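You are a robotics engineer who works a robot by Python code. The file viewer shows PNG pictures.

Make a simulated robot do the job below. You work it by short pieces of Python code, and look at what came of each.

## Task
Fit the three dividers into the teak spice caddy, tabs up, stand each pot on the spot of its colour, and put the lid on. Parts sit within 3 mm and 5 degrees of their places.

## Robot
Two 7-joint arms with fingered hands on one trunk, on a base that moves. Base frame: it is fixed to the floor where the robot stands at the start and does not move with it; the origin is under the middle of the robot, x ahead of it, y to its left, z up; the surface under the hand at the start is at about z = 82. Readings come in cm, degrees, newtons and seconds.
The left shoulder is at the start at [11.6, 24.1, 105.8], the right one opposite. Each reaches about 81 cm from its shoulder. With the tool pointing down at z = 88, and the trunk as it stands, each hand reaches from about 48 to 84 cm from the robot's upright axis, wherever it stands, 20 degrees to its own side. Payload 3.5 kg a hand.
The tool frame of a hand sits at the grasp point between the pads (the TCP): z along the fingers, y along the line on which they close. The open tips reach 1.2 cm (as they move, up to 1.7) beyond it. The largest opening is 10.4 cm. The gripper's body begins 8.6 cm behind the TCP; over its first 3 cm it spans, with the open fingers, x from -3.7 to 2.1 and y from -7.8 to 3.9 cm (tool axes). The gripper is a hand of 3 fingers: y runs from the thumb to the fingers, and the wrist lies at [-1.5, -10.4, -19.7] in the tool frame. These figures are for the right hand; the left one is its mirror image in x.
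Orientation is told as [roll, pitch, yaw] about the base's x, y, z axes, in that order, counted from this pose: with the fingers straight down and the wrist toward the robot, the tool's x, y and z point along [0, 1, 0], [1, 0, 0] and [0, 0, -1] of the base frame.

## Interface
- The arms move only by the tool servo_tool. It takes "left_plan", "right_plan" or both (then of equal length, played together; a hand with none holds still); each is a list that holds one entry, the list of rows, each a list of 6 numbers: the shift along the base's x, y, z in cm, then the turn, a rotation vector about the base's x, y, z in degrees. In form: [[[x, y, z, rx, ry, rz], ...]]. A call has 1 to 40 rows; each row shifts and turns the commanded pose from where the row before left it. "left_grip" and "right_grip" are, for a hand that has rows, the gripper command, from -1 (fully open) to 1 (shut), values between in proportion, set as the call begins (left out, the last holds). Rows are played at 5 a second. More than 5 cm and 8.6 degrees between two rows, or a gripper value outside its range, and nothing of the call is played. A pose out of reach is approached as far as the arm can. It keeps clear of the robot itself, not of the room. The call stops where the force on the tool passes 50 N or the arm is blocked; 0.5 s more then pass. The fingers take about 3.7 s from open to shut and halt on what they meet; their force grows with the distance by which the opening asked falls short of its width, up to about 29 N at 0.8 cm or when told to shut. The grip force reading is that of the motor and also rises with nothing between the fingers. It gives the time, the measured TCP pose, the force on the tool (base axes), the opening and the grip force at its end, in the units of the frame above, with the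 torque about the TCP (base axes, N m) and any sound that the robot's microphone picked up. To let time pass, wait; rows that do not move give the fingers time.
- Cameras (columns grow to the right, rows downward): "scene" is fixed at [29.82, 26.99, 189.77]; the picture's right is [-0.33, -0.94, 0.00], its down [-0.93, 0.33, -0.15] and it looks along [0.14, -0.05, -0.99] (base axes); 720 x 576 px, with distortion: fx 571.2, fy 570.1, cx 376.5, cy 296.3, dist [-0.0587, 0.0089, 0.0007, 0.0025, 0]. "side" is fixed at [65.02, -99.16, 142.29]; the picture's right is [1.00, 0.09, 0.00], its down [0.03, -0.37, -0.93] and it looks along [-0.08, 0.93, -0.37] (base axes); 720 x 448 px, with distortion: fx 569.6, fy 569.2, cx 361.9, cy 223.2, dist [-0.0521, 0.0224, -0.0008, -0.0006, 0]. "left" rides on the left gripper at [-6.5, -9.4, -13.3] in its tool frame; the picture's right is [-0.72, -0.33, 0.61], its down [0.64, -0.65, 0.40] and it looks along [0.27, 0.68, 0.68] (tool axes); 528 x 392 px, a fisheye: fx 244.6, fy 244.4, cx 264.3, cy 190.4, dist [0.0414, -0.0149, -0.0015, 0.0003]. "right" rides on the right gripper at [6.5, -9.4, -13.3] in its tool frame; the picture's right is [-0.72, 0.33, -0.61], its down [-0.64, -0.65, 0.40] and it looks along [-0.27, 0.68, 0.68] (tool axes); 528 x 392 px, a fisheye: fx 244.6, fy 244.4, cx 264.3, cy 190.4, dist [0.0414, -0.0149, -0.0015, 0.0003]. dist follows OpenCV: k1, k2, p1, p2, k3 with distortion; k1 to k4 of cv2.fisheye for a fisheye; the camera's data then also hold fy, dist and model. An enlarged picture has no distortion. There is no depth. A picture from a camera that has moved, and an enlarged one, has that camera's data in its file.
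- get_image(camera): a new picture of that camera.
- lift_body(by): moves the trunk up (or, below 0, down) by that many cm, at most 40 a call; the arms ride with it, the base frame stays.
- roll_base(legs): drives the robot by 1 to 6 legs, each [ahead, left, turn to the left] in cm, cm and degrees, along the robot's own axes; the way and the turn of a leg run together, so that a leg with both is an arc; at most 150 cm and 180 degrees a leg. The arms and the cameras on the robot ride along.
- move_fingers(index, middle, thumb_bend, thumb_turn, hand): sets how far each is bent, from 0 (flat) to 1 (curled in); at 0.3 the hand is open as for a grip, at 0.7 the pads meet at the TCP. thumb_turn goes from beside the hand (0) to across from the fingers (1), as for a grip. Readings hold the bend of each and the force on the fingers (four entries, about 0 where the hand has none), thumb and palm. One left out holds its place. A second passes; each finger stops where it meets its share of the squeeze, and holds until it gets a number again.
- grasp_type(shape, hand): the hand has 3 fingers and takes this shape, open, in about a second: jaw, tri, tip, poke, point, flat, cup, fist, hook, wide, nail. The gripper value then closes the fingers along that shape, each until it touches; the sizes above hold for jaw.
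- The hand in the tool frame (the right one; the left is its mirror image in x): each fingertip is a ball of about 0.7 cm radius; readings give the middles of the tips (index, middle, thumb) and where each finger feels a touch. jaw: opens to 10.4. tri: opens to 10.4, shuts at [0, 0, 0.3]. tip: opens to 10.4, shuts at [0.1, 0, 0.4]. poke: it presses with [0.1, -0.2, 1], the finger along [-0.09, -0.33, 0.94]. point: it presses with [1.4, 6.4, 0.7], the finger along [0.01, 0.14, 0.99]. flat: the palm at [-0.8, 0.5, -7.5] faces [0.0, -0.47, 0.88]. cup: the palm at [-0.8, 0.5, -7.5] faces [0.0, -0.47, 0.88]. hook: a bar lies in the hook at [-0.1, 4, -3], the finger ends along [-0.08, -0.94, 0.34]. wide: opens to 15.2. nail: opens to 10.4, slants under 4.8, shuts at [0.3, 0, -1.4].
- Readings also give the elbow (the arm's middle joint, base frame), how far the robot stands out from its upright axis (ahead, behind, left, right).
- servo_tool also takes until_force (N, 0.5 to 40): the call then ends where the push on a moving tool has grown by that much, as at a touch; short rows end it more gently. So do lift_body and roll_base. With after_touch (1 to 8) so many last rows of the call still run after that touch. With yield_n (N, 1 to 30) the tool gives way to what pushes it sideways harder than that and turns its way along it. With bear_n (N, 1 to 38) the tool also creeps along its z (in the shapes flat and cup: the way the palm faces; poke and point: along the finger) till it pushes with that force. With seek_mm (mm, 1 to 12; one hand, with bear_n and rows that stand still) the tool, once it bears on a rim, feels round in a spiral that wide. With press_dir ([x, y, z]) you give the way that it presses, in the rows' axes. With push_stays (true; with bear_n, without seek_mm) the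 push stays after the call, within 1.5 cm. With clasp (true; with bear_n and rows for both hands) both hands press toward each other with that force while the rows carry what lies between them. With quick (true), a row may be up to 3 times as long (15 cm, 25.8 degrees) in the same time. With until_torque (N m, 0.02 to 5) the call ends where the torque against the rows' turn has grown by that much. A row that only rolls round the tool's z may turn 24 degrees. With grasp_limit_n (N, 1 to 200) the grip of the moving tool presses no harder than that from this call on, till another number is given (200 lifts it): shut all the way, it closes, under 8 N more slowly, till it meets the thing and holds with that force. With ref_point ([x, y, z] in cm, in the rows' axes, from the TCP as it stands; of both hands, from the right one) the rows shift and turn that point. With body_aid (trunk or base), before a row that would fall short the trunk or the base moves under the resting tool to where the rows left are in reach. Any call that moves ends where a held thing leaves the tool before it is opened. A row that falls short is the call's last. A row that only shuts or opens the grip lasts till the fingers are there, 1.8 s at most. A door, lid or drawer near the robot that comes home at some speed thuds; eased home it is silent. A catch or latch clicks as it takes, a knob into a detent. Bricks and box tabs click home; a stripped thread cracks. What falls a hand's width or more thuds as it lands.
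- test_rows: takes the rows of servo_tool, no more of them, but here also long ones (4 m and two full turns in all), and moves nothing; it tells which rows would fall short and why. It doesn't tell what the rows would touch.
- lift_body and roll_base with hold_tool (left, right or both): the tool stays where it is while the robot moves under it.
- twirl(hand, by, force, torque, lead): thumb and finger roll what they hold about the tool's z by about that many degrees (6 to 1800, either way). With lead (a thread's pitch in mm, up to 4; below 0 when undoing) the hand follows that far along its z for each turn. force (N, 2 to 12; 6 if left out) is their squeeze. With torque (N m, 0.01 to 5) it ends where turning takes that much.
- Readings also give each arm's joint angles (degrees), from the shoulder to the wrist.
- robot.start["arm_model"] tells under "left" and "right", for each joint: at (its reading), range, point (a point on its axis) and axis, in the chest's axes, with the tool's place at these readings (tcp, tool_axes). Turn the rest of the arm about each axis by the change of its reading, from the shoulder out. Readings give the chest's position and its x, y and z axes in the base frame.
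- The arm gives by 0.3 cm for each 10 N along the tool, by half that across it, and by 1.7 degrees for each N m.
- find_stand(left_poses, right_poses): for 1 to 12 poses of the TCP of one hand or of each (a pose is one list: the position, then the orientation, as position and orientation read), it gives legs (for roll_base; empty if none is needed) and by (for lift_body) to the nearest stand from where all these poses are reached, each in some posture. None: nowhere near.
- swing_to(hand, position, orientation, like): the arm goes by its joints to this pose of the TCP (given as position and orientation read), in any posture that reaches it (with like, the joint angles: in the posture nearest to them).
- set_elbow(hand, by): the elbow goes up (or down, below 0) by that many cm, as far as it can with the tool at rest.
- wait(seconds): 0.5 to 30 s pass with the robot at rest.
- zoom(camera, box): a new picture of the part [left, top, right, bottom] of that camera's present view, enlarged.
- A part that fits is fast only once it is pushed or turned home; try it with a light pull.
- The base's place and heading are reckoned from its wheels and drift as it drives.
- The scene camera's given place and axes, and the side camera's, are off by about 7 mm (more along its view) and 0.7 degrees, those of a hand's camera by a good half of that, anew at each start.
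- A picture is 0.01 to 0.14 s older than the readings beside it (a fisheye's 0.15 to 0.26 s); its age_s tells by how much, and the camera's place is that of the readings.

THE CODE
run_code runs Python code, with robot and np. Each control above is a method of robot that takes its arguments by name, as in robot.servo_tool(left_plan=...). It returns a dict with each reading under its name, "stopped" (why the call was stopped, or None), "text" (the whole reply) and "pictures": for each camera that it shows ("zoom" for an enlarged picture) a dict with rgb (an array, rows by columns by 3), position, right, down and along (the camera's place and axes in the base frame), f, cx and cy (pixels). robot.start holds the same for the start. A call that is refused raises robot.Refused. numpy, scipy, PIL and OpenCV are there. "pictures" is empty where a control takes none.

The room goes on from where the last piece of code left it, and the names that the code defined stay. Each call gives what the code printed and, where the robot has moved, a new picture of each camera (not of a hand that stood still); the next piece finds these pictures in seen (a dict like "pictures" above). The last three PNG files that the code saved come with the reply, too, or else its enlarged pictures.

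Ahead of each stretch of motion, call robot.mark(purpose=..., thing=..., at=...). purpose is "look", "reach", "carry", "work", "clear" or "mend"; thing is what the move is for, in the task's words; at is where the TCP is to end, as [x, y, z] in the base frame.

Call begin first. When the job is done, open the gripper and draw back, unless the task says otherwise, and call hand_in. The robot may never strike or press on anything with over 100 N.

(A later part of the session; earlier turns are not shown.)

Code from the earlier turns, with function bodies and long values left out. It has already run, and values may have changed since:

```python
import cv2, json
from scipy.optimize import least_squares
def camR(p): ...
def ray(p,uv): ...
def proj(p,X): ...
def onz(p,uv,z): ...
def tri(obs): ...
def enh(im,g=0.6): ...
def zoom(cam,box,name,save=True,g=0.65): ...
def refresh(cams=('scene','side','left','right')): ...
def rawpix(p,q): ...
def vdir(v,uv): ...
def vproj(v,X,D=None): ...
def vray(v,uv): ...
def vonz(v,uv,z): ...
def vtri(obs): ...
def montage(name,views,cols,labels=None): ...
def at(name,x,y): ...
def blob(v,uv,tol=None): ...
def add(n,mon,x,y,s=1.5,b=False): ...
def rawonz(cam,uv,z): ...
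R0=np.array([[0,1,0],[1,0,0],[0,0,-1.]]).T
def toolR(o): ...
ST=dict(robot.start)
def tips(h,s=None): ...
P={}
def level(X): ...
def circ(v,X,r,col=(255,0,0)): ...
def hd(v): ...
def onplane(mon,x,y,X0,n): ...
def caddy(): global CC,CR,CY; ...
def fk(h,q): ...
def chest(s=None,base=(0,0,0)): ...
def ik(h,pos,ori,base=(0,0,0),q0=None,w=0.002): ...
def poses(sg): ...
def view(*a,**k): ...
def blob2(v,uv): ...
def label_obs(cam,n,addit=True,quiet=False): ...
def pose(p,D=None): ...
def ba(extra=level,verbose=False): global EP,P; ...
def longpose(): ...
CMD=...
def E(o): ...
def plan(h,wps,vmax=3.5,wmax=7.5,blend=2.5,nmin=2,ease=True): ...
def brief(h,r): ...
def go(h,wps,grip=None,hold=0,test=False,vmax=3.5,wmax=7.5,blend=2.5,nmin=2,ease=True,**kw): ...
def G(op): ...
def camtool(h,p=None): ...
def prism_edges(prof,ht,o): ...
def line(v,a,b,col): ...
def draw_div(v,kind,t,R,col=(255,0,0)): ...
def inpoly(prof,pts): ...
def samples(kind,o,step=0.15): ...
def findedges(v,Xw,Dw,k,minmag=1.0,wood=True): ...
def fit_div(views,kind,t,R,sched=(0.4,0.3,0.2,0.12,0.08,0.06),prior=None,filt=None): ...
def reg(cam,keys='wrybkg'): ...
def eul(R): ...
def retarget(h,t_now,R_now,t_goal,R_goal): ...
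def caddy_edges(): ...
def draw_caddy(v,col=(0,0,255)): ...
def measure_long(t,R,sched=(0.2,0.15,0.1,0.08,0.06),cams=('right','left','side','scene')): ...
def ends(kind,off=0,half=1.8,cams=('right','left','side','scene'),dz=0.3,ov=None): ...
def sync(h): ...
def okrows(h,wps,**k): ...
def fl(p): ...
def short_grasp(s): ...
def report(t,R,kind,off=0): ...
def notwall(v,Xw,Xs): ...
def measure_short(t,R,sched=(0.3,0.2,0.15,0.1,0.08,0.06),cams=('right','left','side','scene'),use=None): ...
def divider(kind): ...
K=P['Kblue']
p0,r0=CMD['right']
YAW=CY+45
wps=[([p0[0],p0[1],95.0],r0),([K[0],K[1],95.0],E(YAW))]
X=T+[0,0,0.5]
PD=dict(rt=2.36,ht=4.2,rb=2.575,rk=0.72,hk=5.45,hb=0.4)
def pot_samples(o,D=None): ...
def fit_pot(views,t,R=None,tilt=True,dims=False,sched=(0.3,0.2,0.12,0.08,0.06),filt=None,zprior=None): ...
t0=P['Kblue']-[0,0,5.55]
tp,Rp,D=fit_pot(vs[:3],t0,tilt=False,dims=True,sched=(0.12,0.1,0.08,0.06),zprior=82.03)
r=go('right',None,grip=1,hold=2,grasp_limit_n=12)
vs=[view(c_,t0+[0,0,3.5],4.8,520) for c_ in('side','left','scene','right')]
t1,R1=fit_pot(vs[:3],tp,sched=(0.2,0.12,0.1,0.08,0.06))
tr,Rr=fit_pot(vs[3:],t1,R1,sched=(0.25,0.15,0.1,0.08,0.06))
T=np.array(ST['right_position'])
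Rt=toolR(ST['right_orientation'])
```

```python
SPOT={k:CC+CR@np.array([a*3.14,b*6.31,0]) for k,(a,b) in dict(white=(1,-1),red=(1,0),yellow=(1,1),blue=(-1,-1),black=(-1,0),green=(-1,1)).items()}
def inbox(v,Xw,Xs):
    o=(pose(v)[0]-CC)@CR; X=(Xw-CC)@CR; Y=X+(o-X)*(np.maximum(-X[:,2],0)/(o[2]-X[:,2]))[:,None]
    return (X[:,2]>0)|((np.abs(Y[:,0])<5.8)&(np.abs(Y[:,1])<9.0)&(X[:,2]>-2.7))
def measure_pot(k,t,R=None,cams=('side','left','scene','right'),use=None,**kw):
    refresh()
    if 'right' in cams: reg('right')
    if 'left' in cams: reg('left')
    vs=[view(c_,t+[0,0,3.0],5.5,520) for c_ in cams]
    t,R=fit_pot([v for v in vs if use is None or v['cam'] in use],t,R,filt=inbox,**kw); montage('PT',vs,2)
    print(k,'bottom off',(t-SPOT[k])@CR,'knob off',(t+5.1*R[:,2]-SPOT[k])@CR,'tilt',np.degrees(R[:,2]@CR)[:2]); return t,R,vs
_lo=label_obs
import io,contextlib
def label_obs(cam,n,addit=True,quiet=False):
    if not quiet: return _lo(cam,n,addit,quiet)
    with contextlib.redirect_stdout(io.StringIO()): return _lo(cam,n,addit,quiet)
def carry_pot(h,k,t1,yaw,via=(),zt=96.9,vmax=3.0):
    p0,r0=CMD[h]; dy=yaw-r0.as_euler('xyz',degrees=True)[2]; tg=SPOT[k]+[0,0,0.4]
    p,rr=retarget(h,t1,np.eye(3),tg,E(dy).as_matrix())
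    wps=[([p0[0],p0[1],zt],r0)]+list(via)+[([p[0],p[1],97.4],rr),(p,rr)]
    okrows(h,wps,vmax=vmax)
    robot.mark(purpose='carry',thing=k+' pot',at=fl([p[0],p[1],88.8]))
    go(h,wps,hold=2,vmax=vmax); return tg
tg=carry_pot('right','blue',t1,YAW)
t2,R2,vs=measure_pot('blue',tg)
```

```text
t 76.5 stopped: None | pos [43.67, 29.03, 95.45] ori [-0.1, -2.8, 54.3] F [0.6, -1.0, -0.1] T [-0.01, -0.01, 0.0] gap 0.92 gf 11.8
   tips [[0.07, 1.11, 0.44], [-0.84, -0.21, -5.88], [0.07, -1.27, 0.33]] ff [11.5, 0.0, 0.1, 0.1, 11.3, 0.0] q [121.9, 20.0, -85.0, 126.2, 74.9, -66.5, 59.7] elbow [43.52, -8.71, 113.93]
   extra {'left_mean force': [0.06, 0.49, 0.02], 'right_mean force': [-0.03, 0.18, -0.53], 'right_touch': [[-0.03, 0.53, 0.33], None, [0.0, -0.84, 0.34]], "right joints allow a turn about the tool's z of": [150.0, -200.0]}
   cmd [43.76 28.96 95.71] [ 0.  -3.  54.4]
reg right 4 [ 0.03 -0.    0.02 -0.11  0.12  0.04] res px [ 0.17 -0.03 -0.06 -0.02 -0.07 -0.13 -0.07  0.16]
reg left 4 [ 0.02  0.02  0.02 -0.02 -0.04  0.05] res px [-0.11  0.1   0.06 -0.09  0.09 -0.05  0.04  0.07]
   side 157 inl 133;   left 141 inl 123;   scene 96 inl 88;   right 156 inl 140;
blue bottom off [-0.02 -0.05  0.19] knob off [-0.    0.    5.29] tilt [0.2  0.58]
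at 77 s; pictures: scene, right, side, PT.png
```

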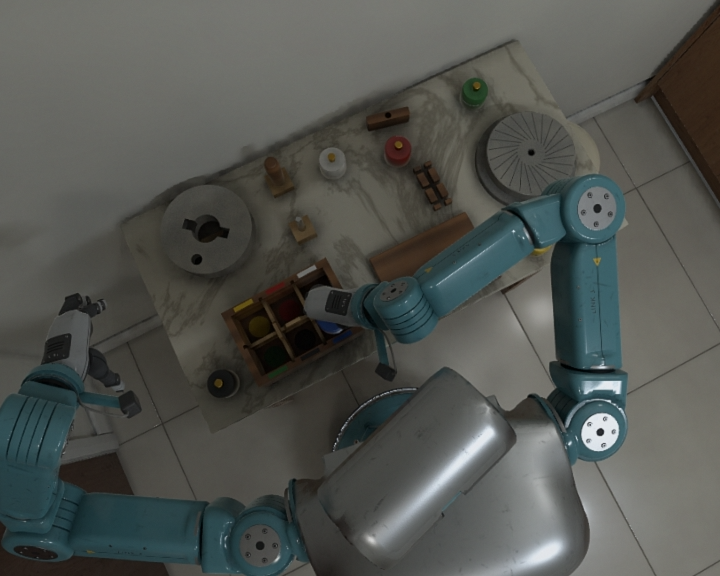

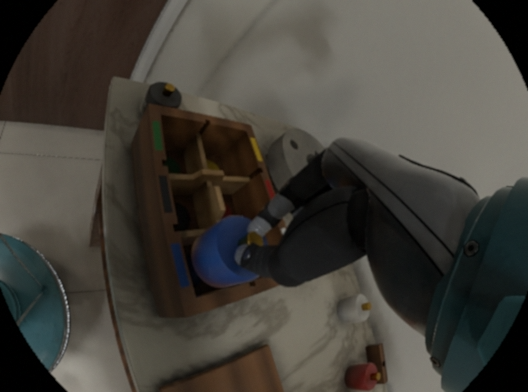

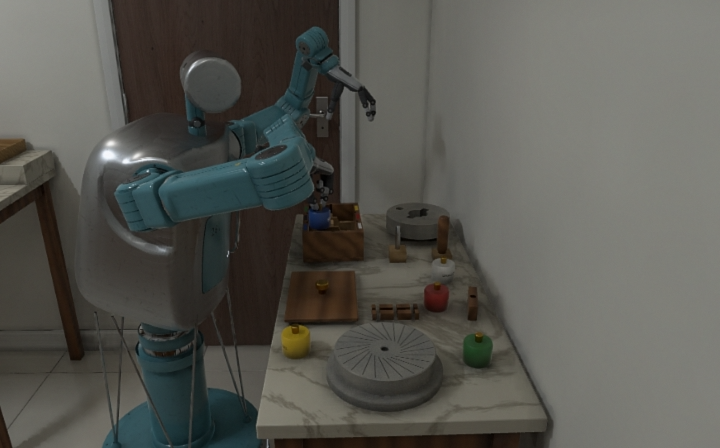

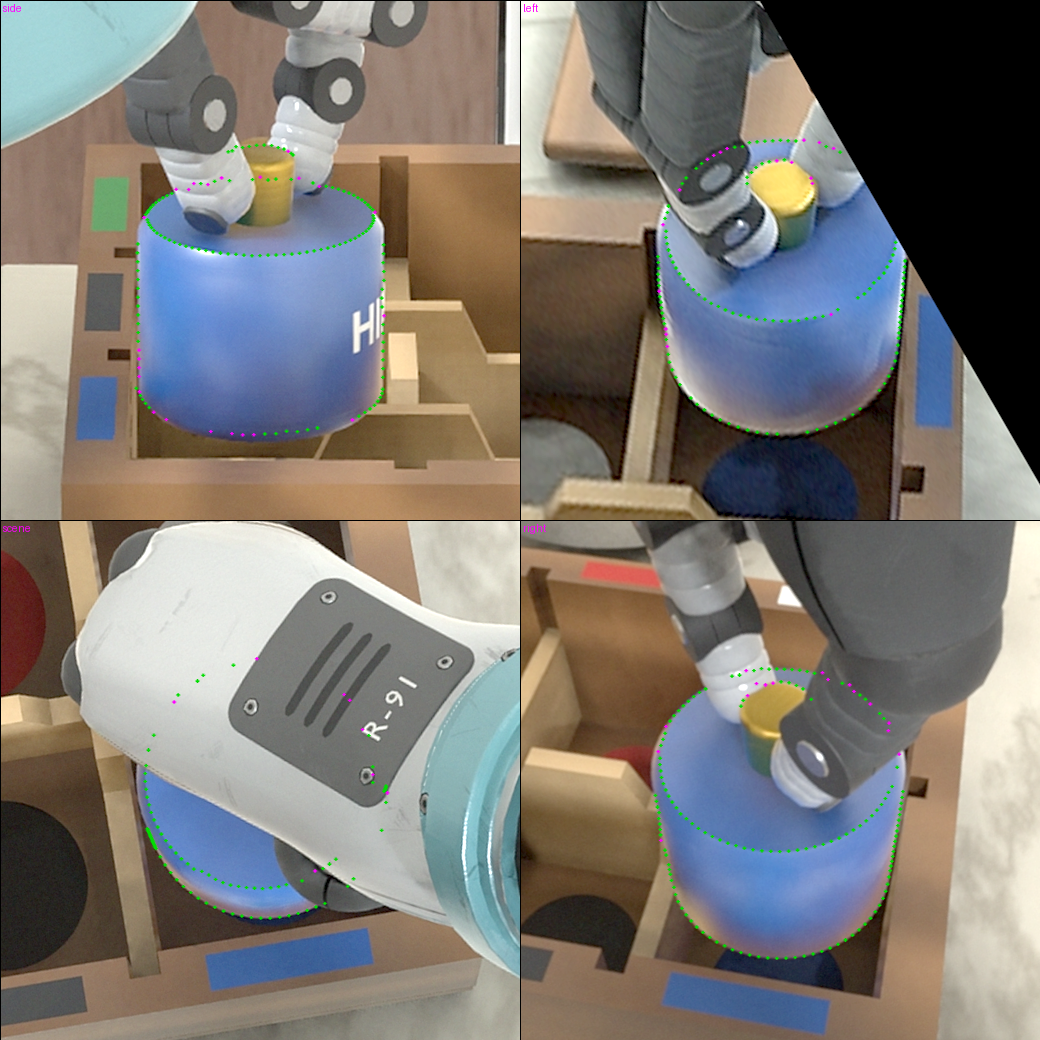

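```python
def lower_pot(h,k,t2,R2,cams=('left','scene','right','side')):
    p0,r0=CMD[h]; mid=t2+1.5*R2[:,2]; d=SPOT[k]-mid; d[2]=0
    assert np.linalg.norm(d)<0.8
    z0=ST[h+'_position'][2]; drop=t2[2]-(CC[2]-6.6)
    r=go(h,[(p0+d+[0,0,-min(0.3,max(0.05,t2[2]-CC[2]))],r0),(p0+d+[0,0,-drop-0.12],r0)],vmax=0.5,blend=0.1,until_force=3.5)
    if r['stopped']: sync(h)
    return measure_pot(k,t2+d+[0,0,ST[h+'_position'][2]-z0],cams=cams,tilt=False)
t3,R3,vs=lower_pot('right','blue',t2,R2)
```

```text
t 80.2 stopped: None | pos [43.63, 28.87, 89.01] ori [-0.1, -2.8, 54.3] F [-1.4, 0.1, -0.2] T [-0.03, 0.0, -0.01] gap 0.91 gf 12.4
   tips [[0.07, 1.11, 0.44], [-0.84, -0.21, -5.88], [0.03, -1.28, 0.24]] ff [11.6, 0.0, 0.1, 0.0, 11.3, 0.0] q [114.6, 19.7, -92.7, 129.3, 61.3, -64.2, 64.4] elbow [44.37, -8.31, 110.3]
   extra {'right_touch': [[-0.07, 0.61, 0.27], None, [-0.02, -0.83, 0.26]], "right joints allow a turn about the tool's z of": [120.0, -210.0]}
   cmd [43.77 29.   88.8 ] [ 0.  -3.  54.4]
reg right 4 [ 0.04  0.   -0.1  -0.07  0.06  0.07] res px [ 0.15 -0.    0.    0.03  0.01 -0.13 -0.16  0.04]
reg left 4 [-0.01  0.04  0.01  0.01 -0.03  0.03] res px [-0.06 -0.03 -0.   -0.01  0.11  0.    0.01  0.1 ]
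   left 75 inl 69;   scene 45 inl 38;   right 58 inl 41;   side 12 inl 9;
blue bottom off [-0.02 -0.13 -6.54] knob off [-0.02 -0.13 -1.44] tilt [0. 0.]
at 80 s; pictures: scene, right, side, PT.png
```

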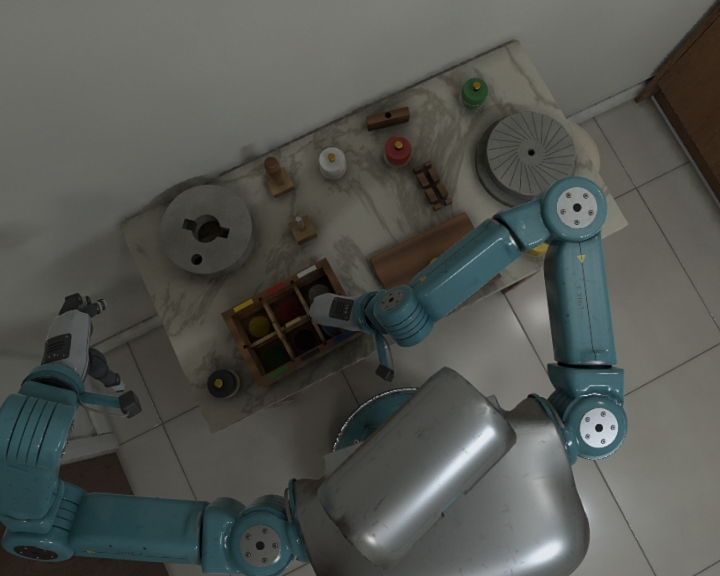

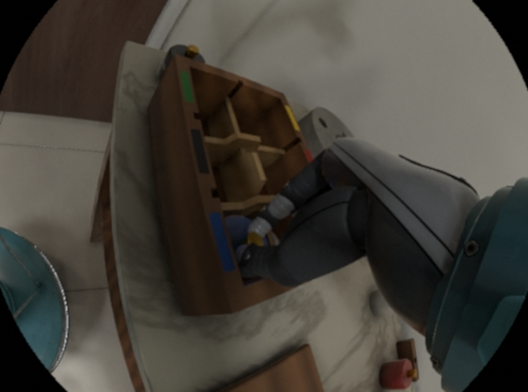

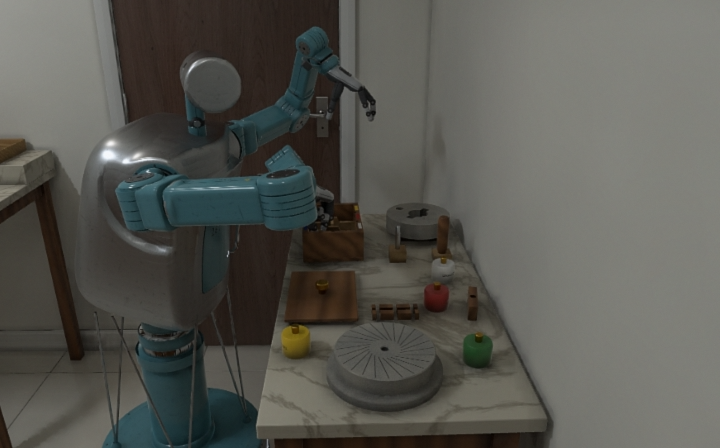

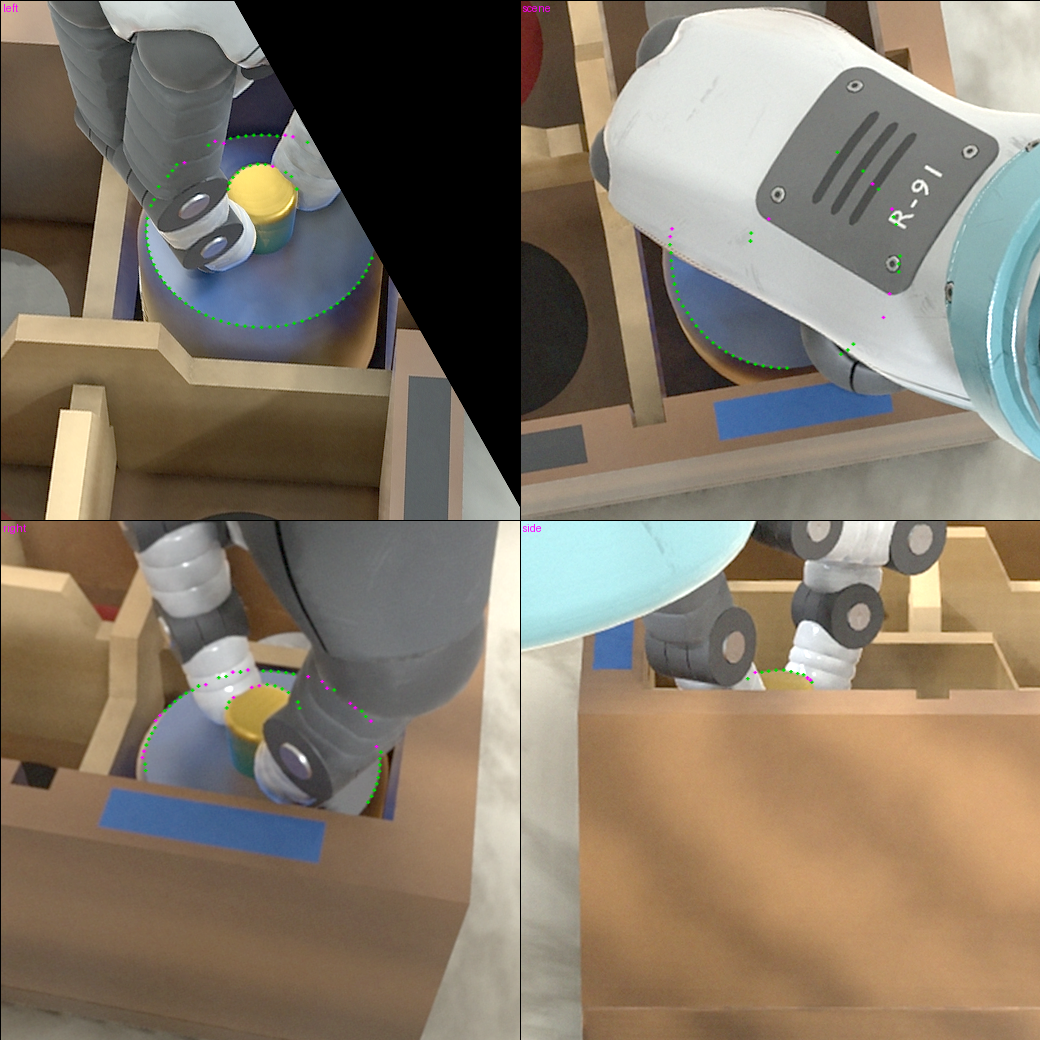

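```python
p0,r0=CMD['right']
r=go('right',[(p0+CR@[0.02,0.11,-0.05],r0)],nmin=1)
robot.mark(purpose='clear',thing='blue pot',at=fl(CMD['right'][0]+[0,0,5]))
r=go('right',None,grip=G(1.8),hold=1)
t4,R4,vs=measure_pot('blue',t3,tilt=False,sched=(0.2,0.12,0.08,0.06))
```

```text
t 80.8 stopped: None | pos [43.63, 29.06, 88.87] ori [-0.1, -2.8, 54.3] F [-0.4, -0.1, -1.0] T [0.04, -0.02, -0.01] gap 0.91 gf 11.1
   tips [[0.07, 1.11, 0.44], [-0.84, -0.21, -5.88], [0.03, -1.28, 0.24]] ff [11.5, 0.1, 0.0, 0.0, 11.5, 0.1] q [114.5, 19.4, -92.7, 129.0, 61.2, -64.2, 64.4] elbow [44.42, -8.25, 109.86]
   extra {'right_touch': [[0.02, 0.63, 0.34], None, [0.03, -0.79, 0.33]], "right joints allow a turn about the tool's z of": [120.0, -210.0]}
   cmd [43.77 29.11 88.75] [ 0.  -3.  54.4]
t 82.1 stopped: None | pos [43.64, 29.07, 88.89] ori [-0.1, -2.8, 54.3] F [-0.3, 0.0, 0.2] T [0.02, 0.02, -0.02] gap 1.59 gf 0.2
   tips [[-0.02, 1.47, 0.38], [-0.84, -0.21, -5.88], [0.07, -1.85, 0.26]] ff [0.1, 0.0, 0.0, 0.0, 0.5, 0.0] q [114.5, 19.4, -92.7, 128.9, 61.2, -64.2, 64.4] elbow [44.42, -8.25, 109.86]
   extra {'left_mean force': [-0.36, 0.15, 0.05], 'right_mean force': [-0.01, 0.11, 0.05], 'right_touch': [None, None, [0.36, -2.11, 1.29]], "right joints allow a turn about the tool's z of": [120.0, -210.0]}
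   cmd [43.77 29.11 88.75] [ 0.  -3.  54.4]
reg right 4 [-0.12 -0.08 -0.01 -0.08  0.09  0.07] res px [ 0.2  -0.08 -0.13 -0.03 -0.14 -0.06 -0.05  0.17]
reg left 4 [-0.01  0.03  0.01  0.   -0.02  0.04] res px [-0.03 -0.03 -0.04  0.02  0.11 -0.02  0.01  0.08]
   side 14 inl 14;   left 81 inl 72;   scene 47 inl 38;   right 56 inl 45;
blue bottom off [ 0.06  0.   -6.62] knob off [ 0.06  0.   -1.52] tilt [0. 0.]
at 82 s; pictures: scene, right, side, PT.png
```

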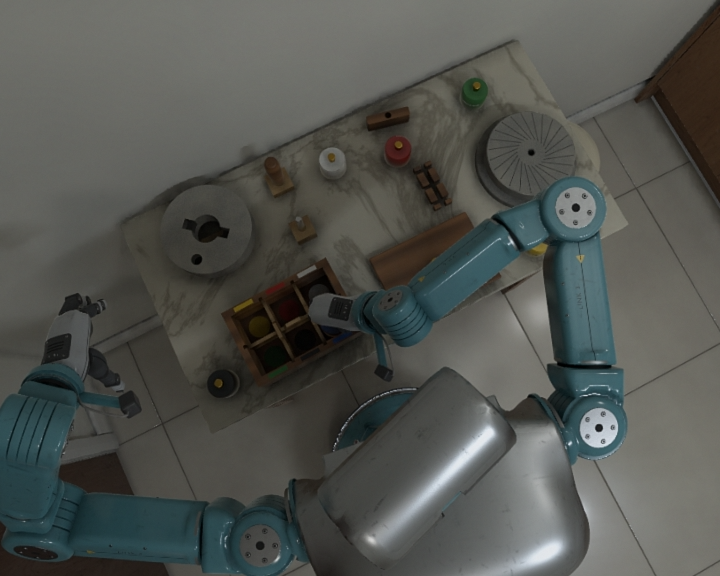

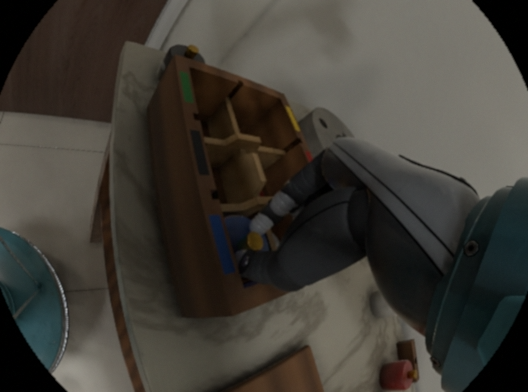

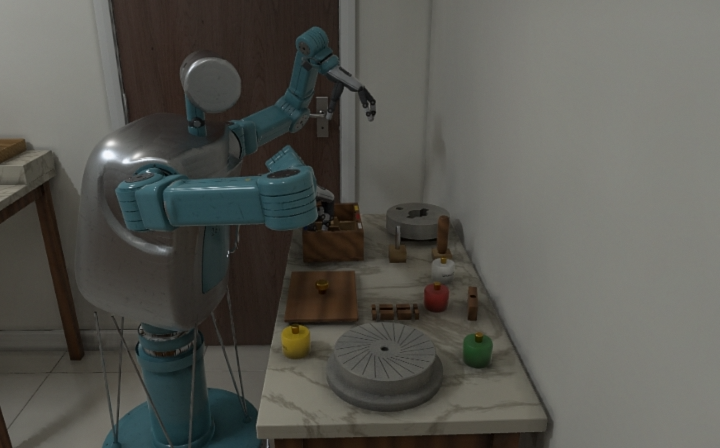

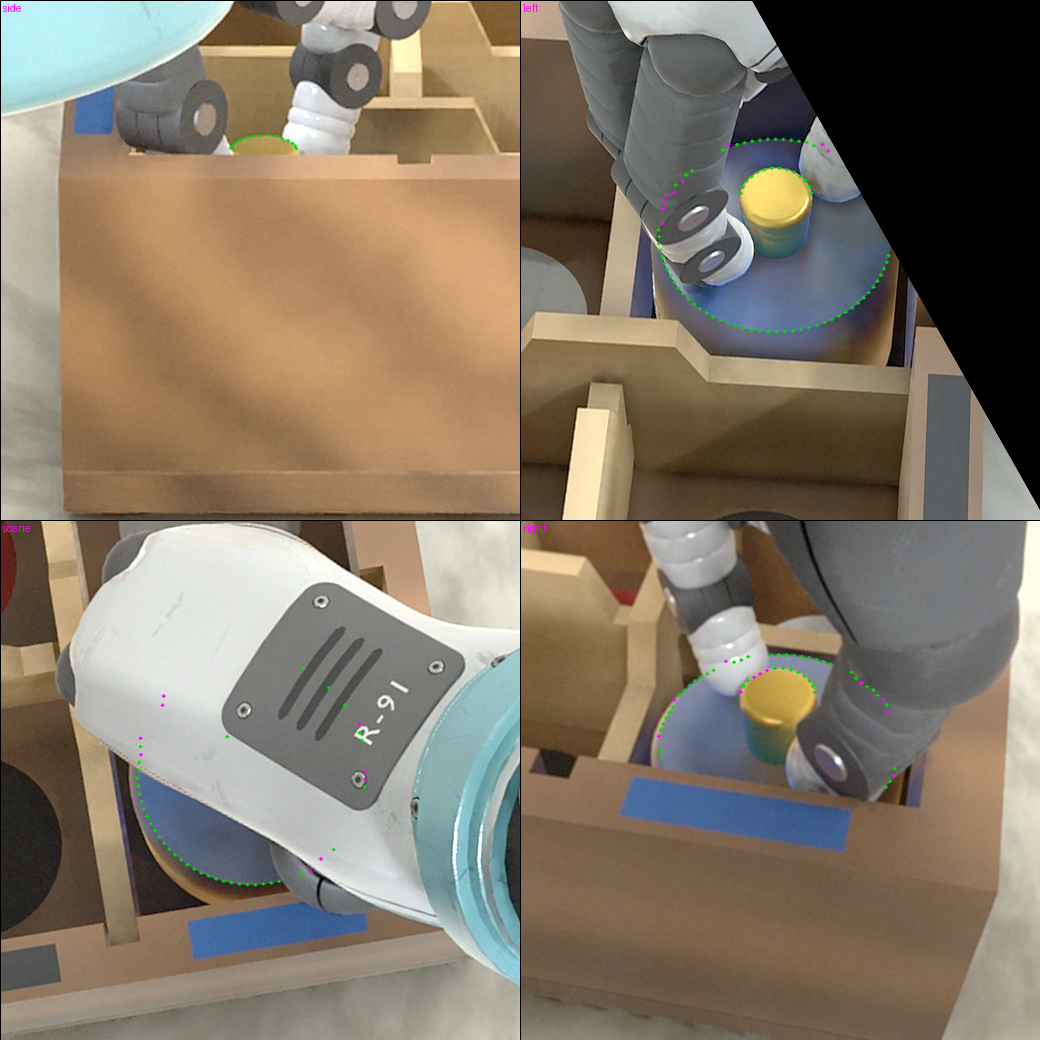

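```python
def reach_pot(h,k,yaw,via=(),zt=95.0,cams=('side','scene')):
    K=P['K'+k]; p0,r0=CMD[h]; rg=E([0,-2,yaw]); hp=np.r_[K[:2]+[0.12,0.03],89.7]
    wps=[([p0[0],p0[1],zt],r0)]+list(via)+[([hp[0],hp[1],94.0],rg),(hp,rg)]
    okrows(h,wps)
    robot.mark(purpose='reach',thing=k+' pot',at=fl([K[0],K[1],87.5]))
    go(h,wps,hold=1)
    return look_pot(h,k,cams)
def look_pot(h,k,cams=('side','scene')):
    refresh(); t0=P['K'+k]-[0,0,5.55]
    vs=[view(c_,t0+[0,0,3.5],4.8,520) for c_ in tuple(cams)+(h,)]+[view('scene',CC,12,520)]
    tp,_=fit_pot(vs[:len(cams)],t0,tilt=False,sched=(0.12,0.08,0.06),zprior=82.03); print('fixed',tp,'was',t0)
    tr,_=fit_pot(vs[len(cams):-1],t0+[.1,0,-.1],tilt=False,sched=(0.3,0.2,0.15,0.1,0.08,0.06))
    T=np.array(ST[h+'_position']); Rt=toolR(ST[h+'_orientation']); sg=1 if h=='right' else -1
    kt=(tr+[0,0,5.55]-T)@Rt-(camtool(h)[0]-[6.57*sg,-9.48,-13.29]); kw=(t0+[0,0,5.55]-T)@Rt
    print('knob top in tool: hand cam',kt,'by readings',kw,'hand-cam pot',tr); draw_caddy(vs[-1]); montage('PT',vs,2)
    return t0,kt,kw
t0,kt,kw=reach_pot('right','white',YAW)
```

```text
t 85.4 stopped: None | pos [73.41, 19.34, 89.79] ori [-0.1, -2.1, 54.2] F [-0.1, 1.2, 0.8] T [0.03, 0.02, 0.03] gap 1.68 gf 0.1
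   tips [[0.08, 1.63, 0.39], [-0.83, -0.43, -4.79], [0.07, -1.77, 0.32]] ff [0.0, 0.0, 0.1, 0.1, 0.1, 0.1] q [106.2, 16.0, -83.6, 57.3, 96.8, -57.9, -15.8] elbow [45.44, -6.55, 106.22]
   extra {"right joints allow a turn about the tool's z of": [110.0, -20.0]}
   cmd [73.42 19.47 89.7 ] [ 0.  -2.  54.4]
   side 168 inl 153;   scene 161 inl 149;
fixed [73.29 19.43 82.03] was [73.3  19.44 82.04]
   right 161 inl 150;
knob top in tool: hand cam [0.03 0.06 2.19] by readings [ 0.15 -0.07  2.2 ] hand-cam pot [73.42 19.46 82.05]
at 85 s; pictures: scene, right, side, PT.png
```

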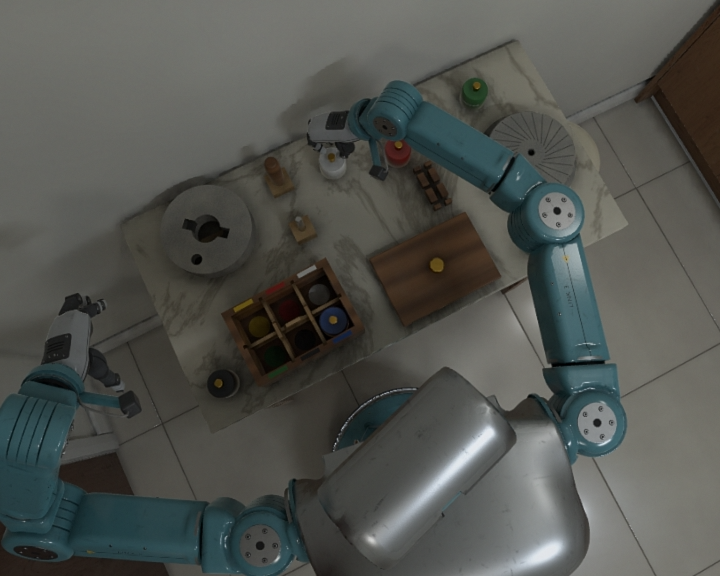

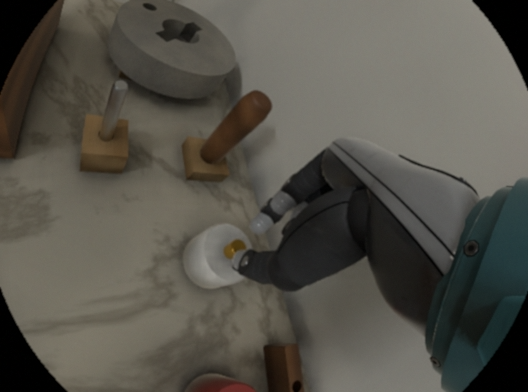

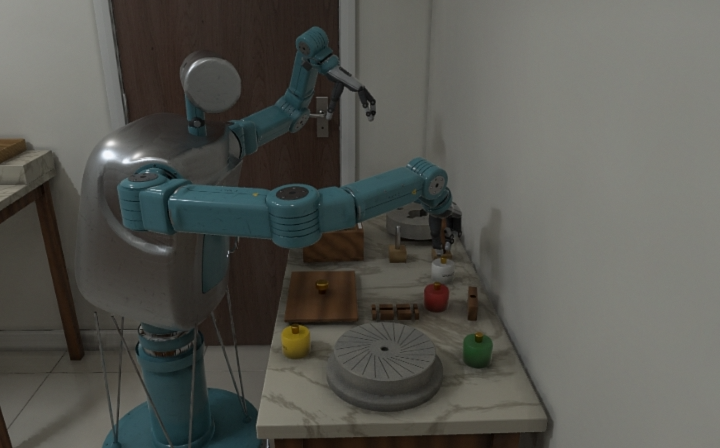

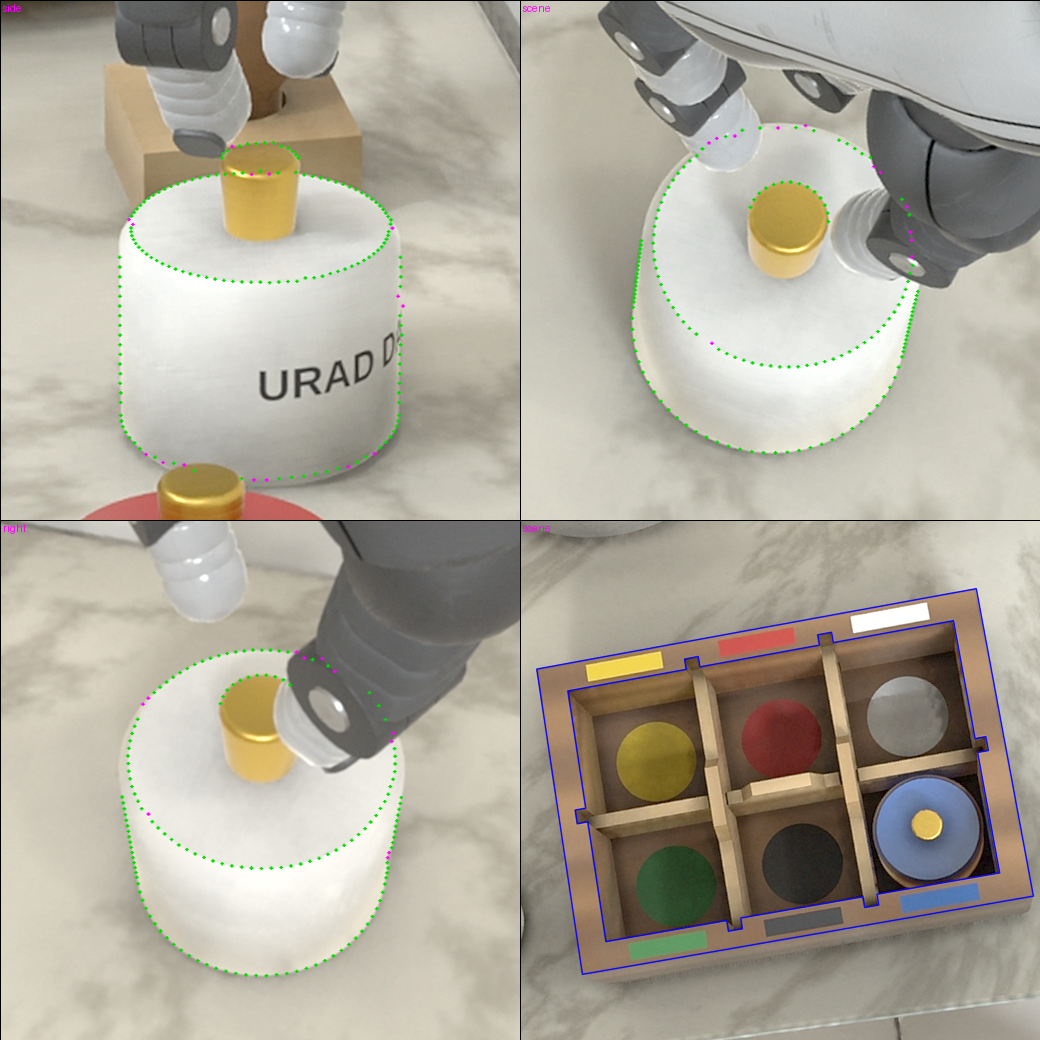

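```python
def grip_pot(h,k,t0,kt,cams=('side','scene'),want=(0.05,0.05,0.06)):
    sg=1 if h=='right' else -1
    p0,r0=CMD[h]; Rt=r0.as_matrix()@R0; d=Rt@(kt-np.array(want)*[sg,1,1]); assert np.linalg.norm(d[:2])<0.7 and -2.6<d[2]<-1.7, d
    go(h,[(p0+d,r0)],vmax=1.0,grip=G(2.5))
    r=go(h,None,grip=1,hold=2,grasp_limit_n=12)
    refresh(); vs=[view(c_,t0+[0,0,3.5],4.8,520) for c_ in tuple(cams)+(h,)]
    t1,R1=fit_pot(vs[:len(cams)],t0,tilt=False,sched=(0.25,0.15,0.1,0.08,0.06),zprior=82.04); print('gripped at',t1); montage('PG',vs,3)
    ff=ST[h+'_finger forces']
    assert 0.75<ST[h+'_finger_gap']<1.3 and ff[0]>6 and ff[4]>6 and np.linalg.norm(t1-t0)<0.4
    return t1
t1=grip_pot('right','white',t0,kt)
tg=carry_pot('right','white',t1,YAW)
t2,R2,vs=measure_pot('white',tg)
```

```text
t 86.5 stopped: None | pos [73.4, 19.4, 87.51] ori [-0.1, -2.1, 54.2] F [0.1, 0.4, -0.4] T [0.01, 0.01, -0.04] gap 2.27 gf 0.1
   tips [[0.03, 1.92, 0.46], [-0.81, -0.4, -4.7], [0.13, -1.99, 0.35]] ff [0.1, 0.1, 0.0, 0.0, 0.0, 0.0] q [103.9, 15.9, -83.7, 57.2, 95.7, -56.1, -16.4] elbow [45.33, -6.41, 105.37]
   extra {"right joints allow a turn about the tool's z of": [110.0, -20.0]}
   cmd [73.48 19.53 87.57] [ 0.  -2.  54.4]
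t 88.0 stopped: None | pos [73.41, 19.41, 87.53] ori [-0.1, -2.1, 54.2] F [-0.1, 0.0, -0.1] T [-0.03, -0.01, 0.01] gap 0.99 gf 12.1
   tips [[0.13, 1.01, 0.37], [-0.84, -0.32, -5.39], [0.05, -1.39, 0.25]] ff [11.8, 0.1, 0.0, 0.1, 11.6, 0.0] q [103.9, 15.9, -83.7, 57.2, 95.7, -56.0, -16.3] elbow [45.33, -6.41, 105.37]
   extra {'left_mean force': [0.07, -0.02, -0.13], 'right_mean force': [0.06, 0.46, 0.1], 'right_touch': [[0.05, 0.45, 0.28], None, [-0.05, -0.92, 0.17]], "right joints allow a turn about the tool's z of": [110.0, -20.0]}
   cmd [73.48 19.53 87.57] [ 0.  -2.  54.4]
   side 161 inl 104;   scene 152 inl 111;
gripped at [73.15 19.41 82.07]
t 91.4 stopped: None | pos [50.02, 29.98, 95.85] ori [-0.1, -2.1, 54.2] F [0.0, -0.9, -0.7] T [-0.03, -0.03, -0.02] gap 0.98 gf 12.0
   tips [[0.13, 1.01, 0.37], [-0.82, -0.15, -5.86], [0.09, -1.41, 0.25]] ff [11.5, 0.1, 0.0, 0.0, 11.5, 0.1] q [121.5, 18.6, -87.9, 112.2, 79.5, -61.7, 46.1] elbow [44.0, -7.7, 114.12]
   extra {'left_mean force': [-0.05, -0.33, -0.24], 'right_mean force': [-0.03, -0.01, -1.0], 'right_touch': [[0.15, 0.45, 0.3], None, [0.09, -0.88, 0.22]], "right joints allow a turn about the tool's z of": [140.0, -140.0]}
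   cmd [50.16 30.17 95.84] [ 0.  -2.  54.4]
reg right 5 [-0.08 -0.    0.01 -0.11  0.08  0.05] res px [-0.06 -0.06  0.18 -0.02 -0.18 -0.08 -0.02  0.01 -0.03  0.14]
reg left 3 [ 0.    0.02  0.03 -0.   -0.03  0.05] res px [-0.06  0.05  0.09 -0.06  0.    0.04]
   side 158 inl 130;   left 160 inl 111;   scene 117 inl 107;   right 160 inl 135;
white bottom off [ 0.02 -0.04  0.49] knob off [ 0.01 -0.08  5.59] tilt [-0.09 -0.46]
at 91 s; pictures: scene, right, side, PG.png, PT.png
```

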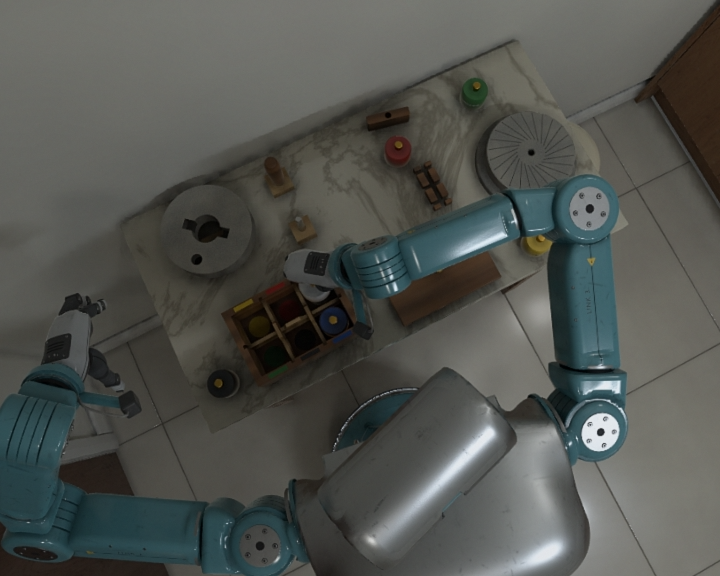

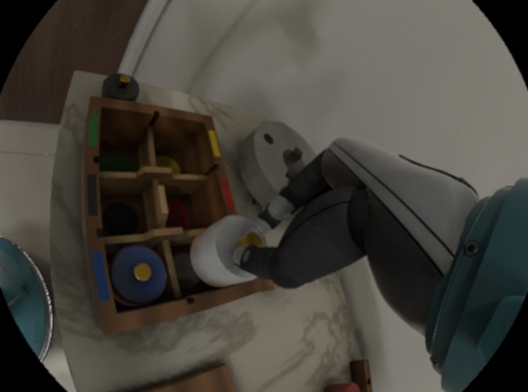

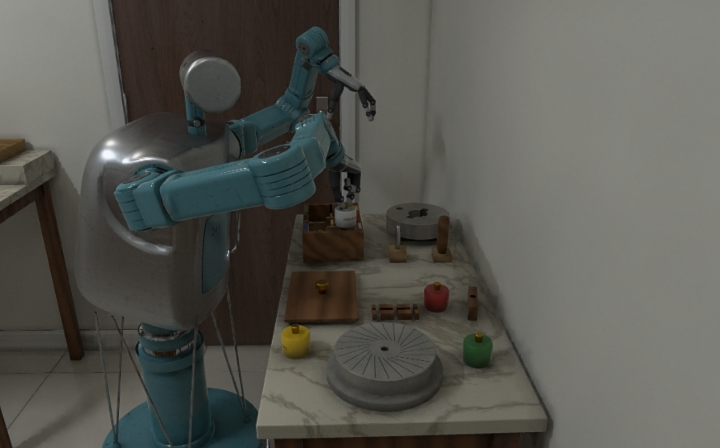

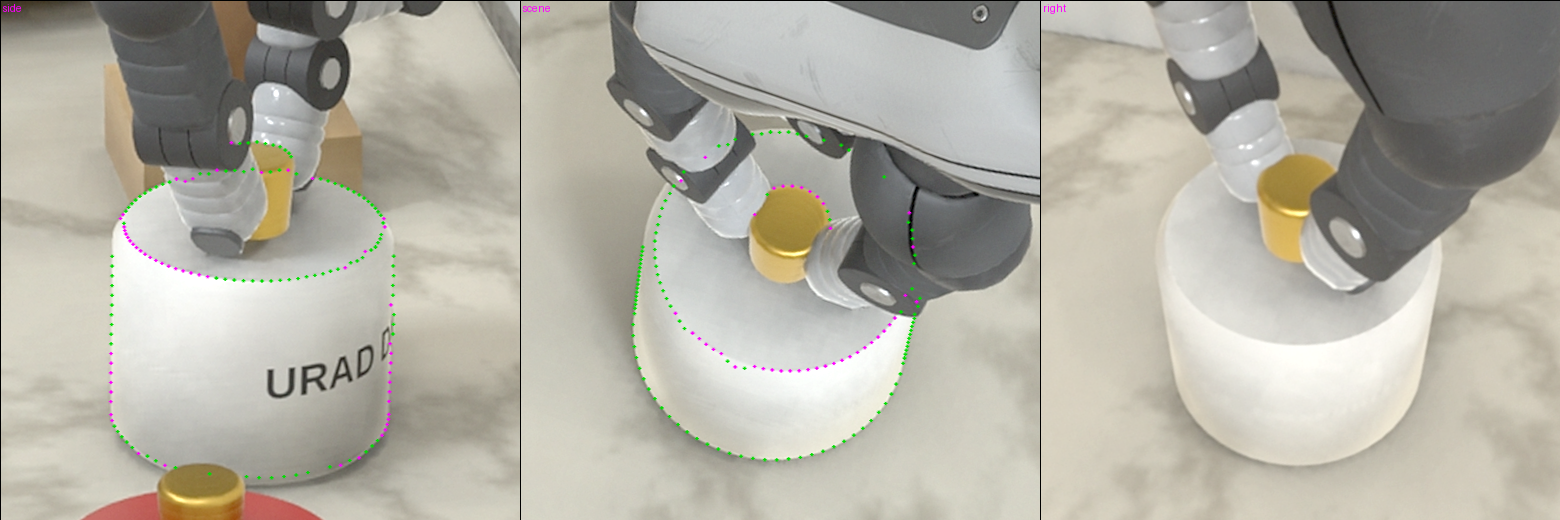

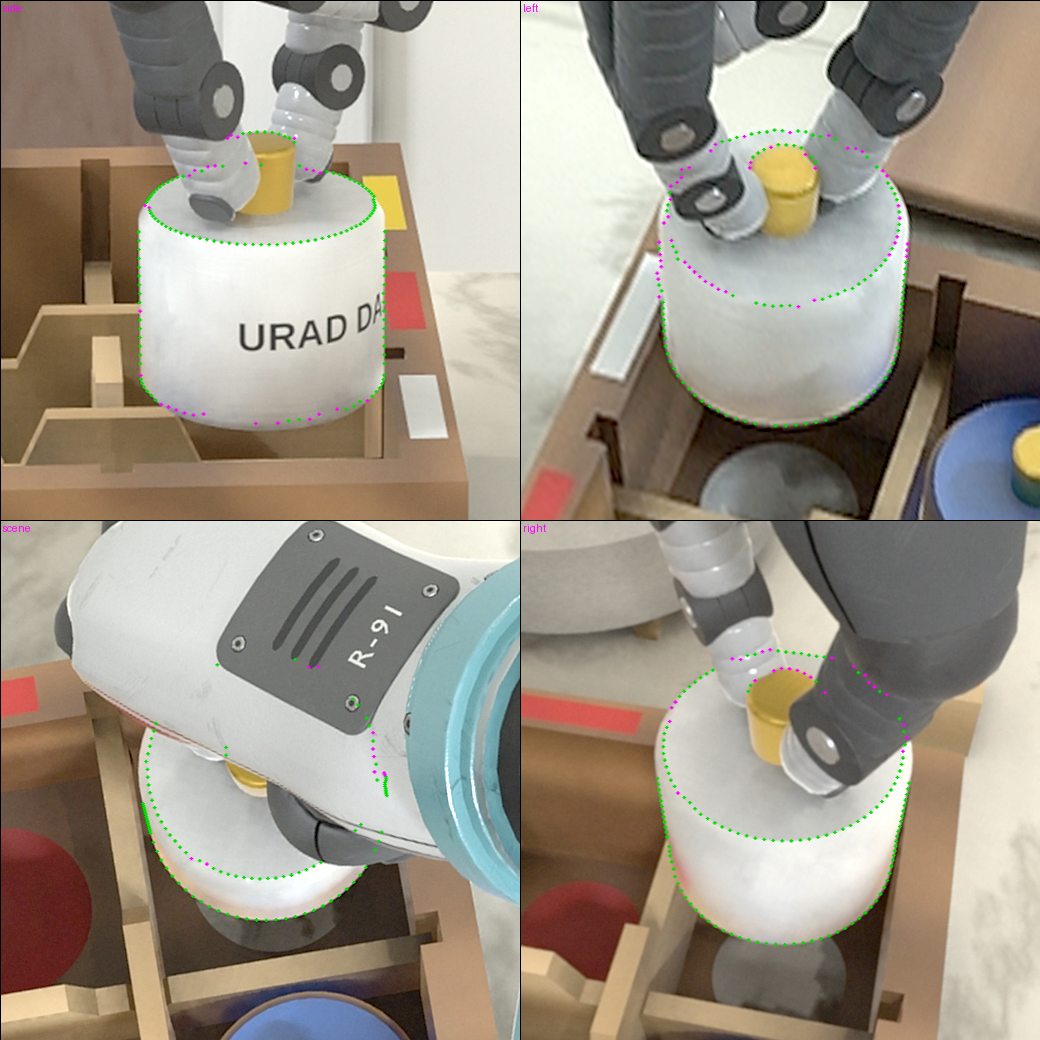

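```python
def lower_pot(h,k,t2,R2,cams=('left','scene','right','side'),bias=(-0.1,-0.09),use=None):
    p0,r0=CMD[h]; mid=t2+1.5*R2[:,2]; d=SPOT[k]-mid; d[2]=0
    d[:2]+=0.6*((np.array(ST[h+'_position'])-p0)[:2]-bias)
    assert np.linalg.norm(d)<0.8
    z0=ST[h+'_position'][2]; drop=t2[2]-(CC[2]-6.6)+0.6*np.clip(0.15-(z0-p0[2]),0,0.4)
    r=go(h,[(p0+d+[0,0,-min(0.3,max(0.05,t2[2]-CC[2]))],r0),(p0+d+[0,0,-drop-0.03],r0)],vmax=0.5,blend=0.1,until_force=3.5)
    if r['stopped']: sync(h)
    return measure_pot(k,np.r_[SPOT[k][:2],t2[2]+ST[h+'_position'][2]-z0],cams=cams,tilt=False,use=use)
def release_pot(h,k,t3,**kw):
    off=(t3-SPOT[k])@CR
    if not(np.linalg.norm(off[:2])<0.15 and off[2]<-6.48): print('NOT released'); return False
    robot.mark(purpose='clear',thing=k+' pot',at=fl(CMD[h][0]+[0,0,5]))
    go(h,None,grip=G(1.8),hold=1)
    measure_pot(k,t3,tilt=False,sched=(0.2,0.12,0.08,0.06),**kw); return True
t3,R3,vs=lower_pot('right','white',t2,R2)
release_pot('right','white',t3)
```

```text
t 95.1 stopped: None | pos [49.92, 30.06, 88.86] ori [0.0, -2.1, 54.2] F [0.2, 1.2, 1.1] T [-0.04, 0.01, -0.01] gap 0.98 gf 12.5
   tips [[0.13, 1.01, 0.37], [-0.82, -0.15, -5.86], [0.09, -1.41, 0.25]] ff [11.9, 0.0, 0.0, 0.0, 11.7, 0.1] q [114.7, 18.4, -94.5, 115.1, 67.4, -57.3, 51.5] elbow [44.53, -7.82, 110.05]
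   extra {'right_touch': [[0.08, 0.5, 0.3], None, [0.14, -0.97, 0.29]], "right joints allow a turn about the tool's z of": [140.0, -160.0]}
   cmd [50.11 30.16 88.63] [ 0.  -2.  54.4]
reg right 5 [ 0.08 -0.13  0.06 -0.03  0.12  0.14] res px [ 0.12  0.04  0.01 -0.05 -0.1  -0.13  0.    0.01 -0.01  0.01]
reg left 3 [-0.01  0.03  0.02  0.01 -0.01  0.04] res px [ 0.05 -0.08 -0.    0.09 -0.05  0.05]
   left 96 inl 62;   scene 57 inl 43;   right 90 inl 65;   side 7 inl 6;
white bottom off [-0.03 -0.02 -6.49] knob off [-0.03 -0.02 -1.39] tilt [0. 0.]
t 96.3 stopped: None | pos [49.91, 30.07, 88.82] ori [-0.1, -2.1, 54.2] F [-0.2, -0.4, 1.2] T [0.0, -0.02, 0.03] gap 1.78 gf 0.0
   tips [[-0.05, 1.42, 0.38], [-0.82, -0.15, -5.86], [-0.03, -1.81, 0.31]] ff [0.1, 0.1, 0.0, 0.1, 0.5, 0.1] q [114.6, 18.4, -94.5, 115.0, 67.3, -57.4, 51.5] elbow [44.53, -7.82, 110.05]
   extra {'left_mean force': [-0.1, 0.11, 0.16], 'right_mean force': [0.16, 0.09, 0.92], 'right_touch': [None, None, [0.39, -2.15, 1.19]], "right joints allow a turn about the tool's z of": [140.0, -160.0]}
   cmd [50.11 30.16 88.63] [ 0.  -2.  54.4]
reg right 5 [ 0.04 -0.1   0.11 -0.02  0.1   0.13] res px [ 0.55  0.13 -0.41 -0.12 -0.19 -0.16  0.07  0.01  0.09  0.03]
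reg left 3 [-0.01  0.03  0.02  0.02 -0.01  0.05] res px [ 0.02 -0.07  0.03  0.06 -0.03  0.07]
   side 14 inl 11;   left 95 inl 82;   scene 62 inl 51;   right 93 inl 75;
white bottom off [-0.01 -0.01 -6.61] knob off [-0.01 -0.01 -1.51] tilt [0. 0.]
at 96 s; pictures: scene, right, side, PT.png
```

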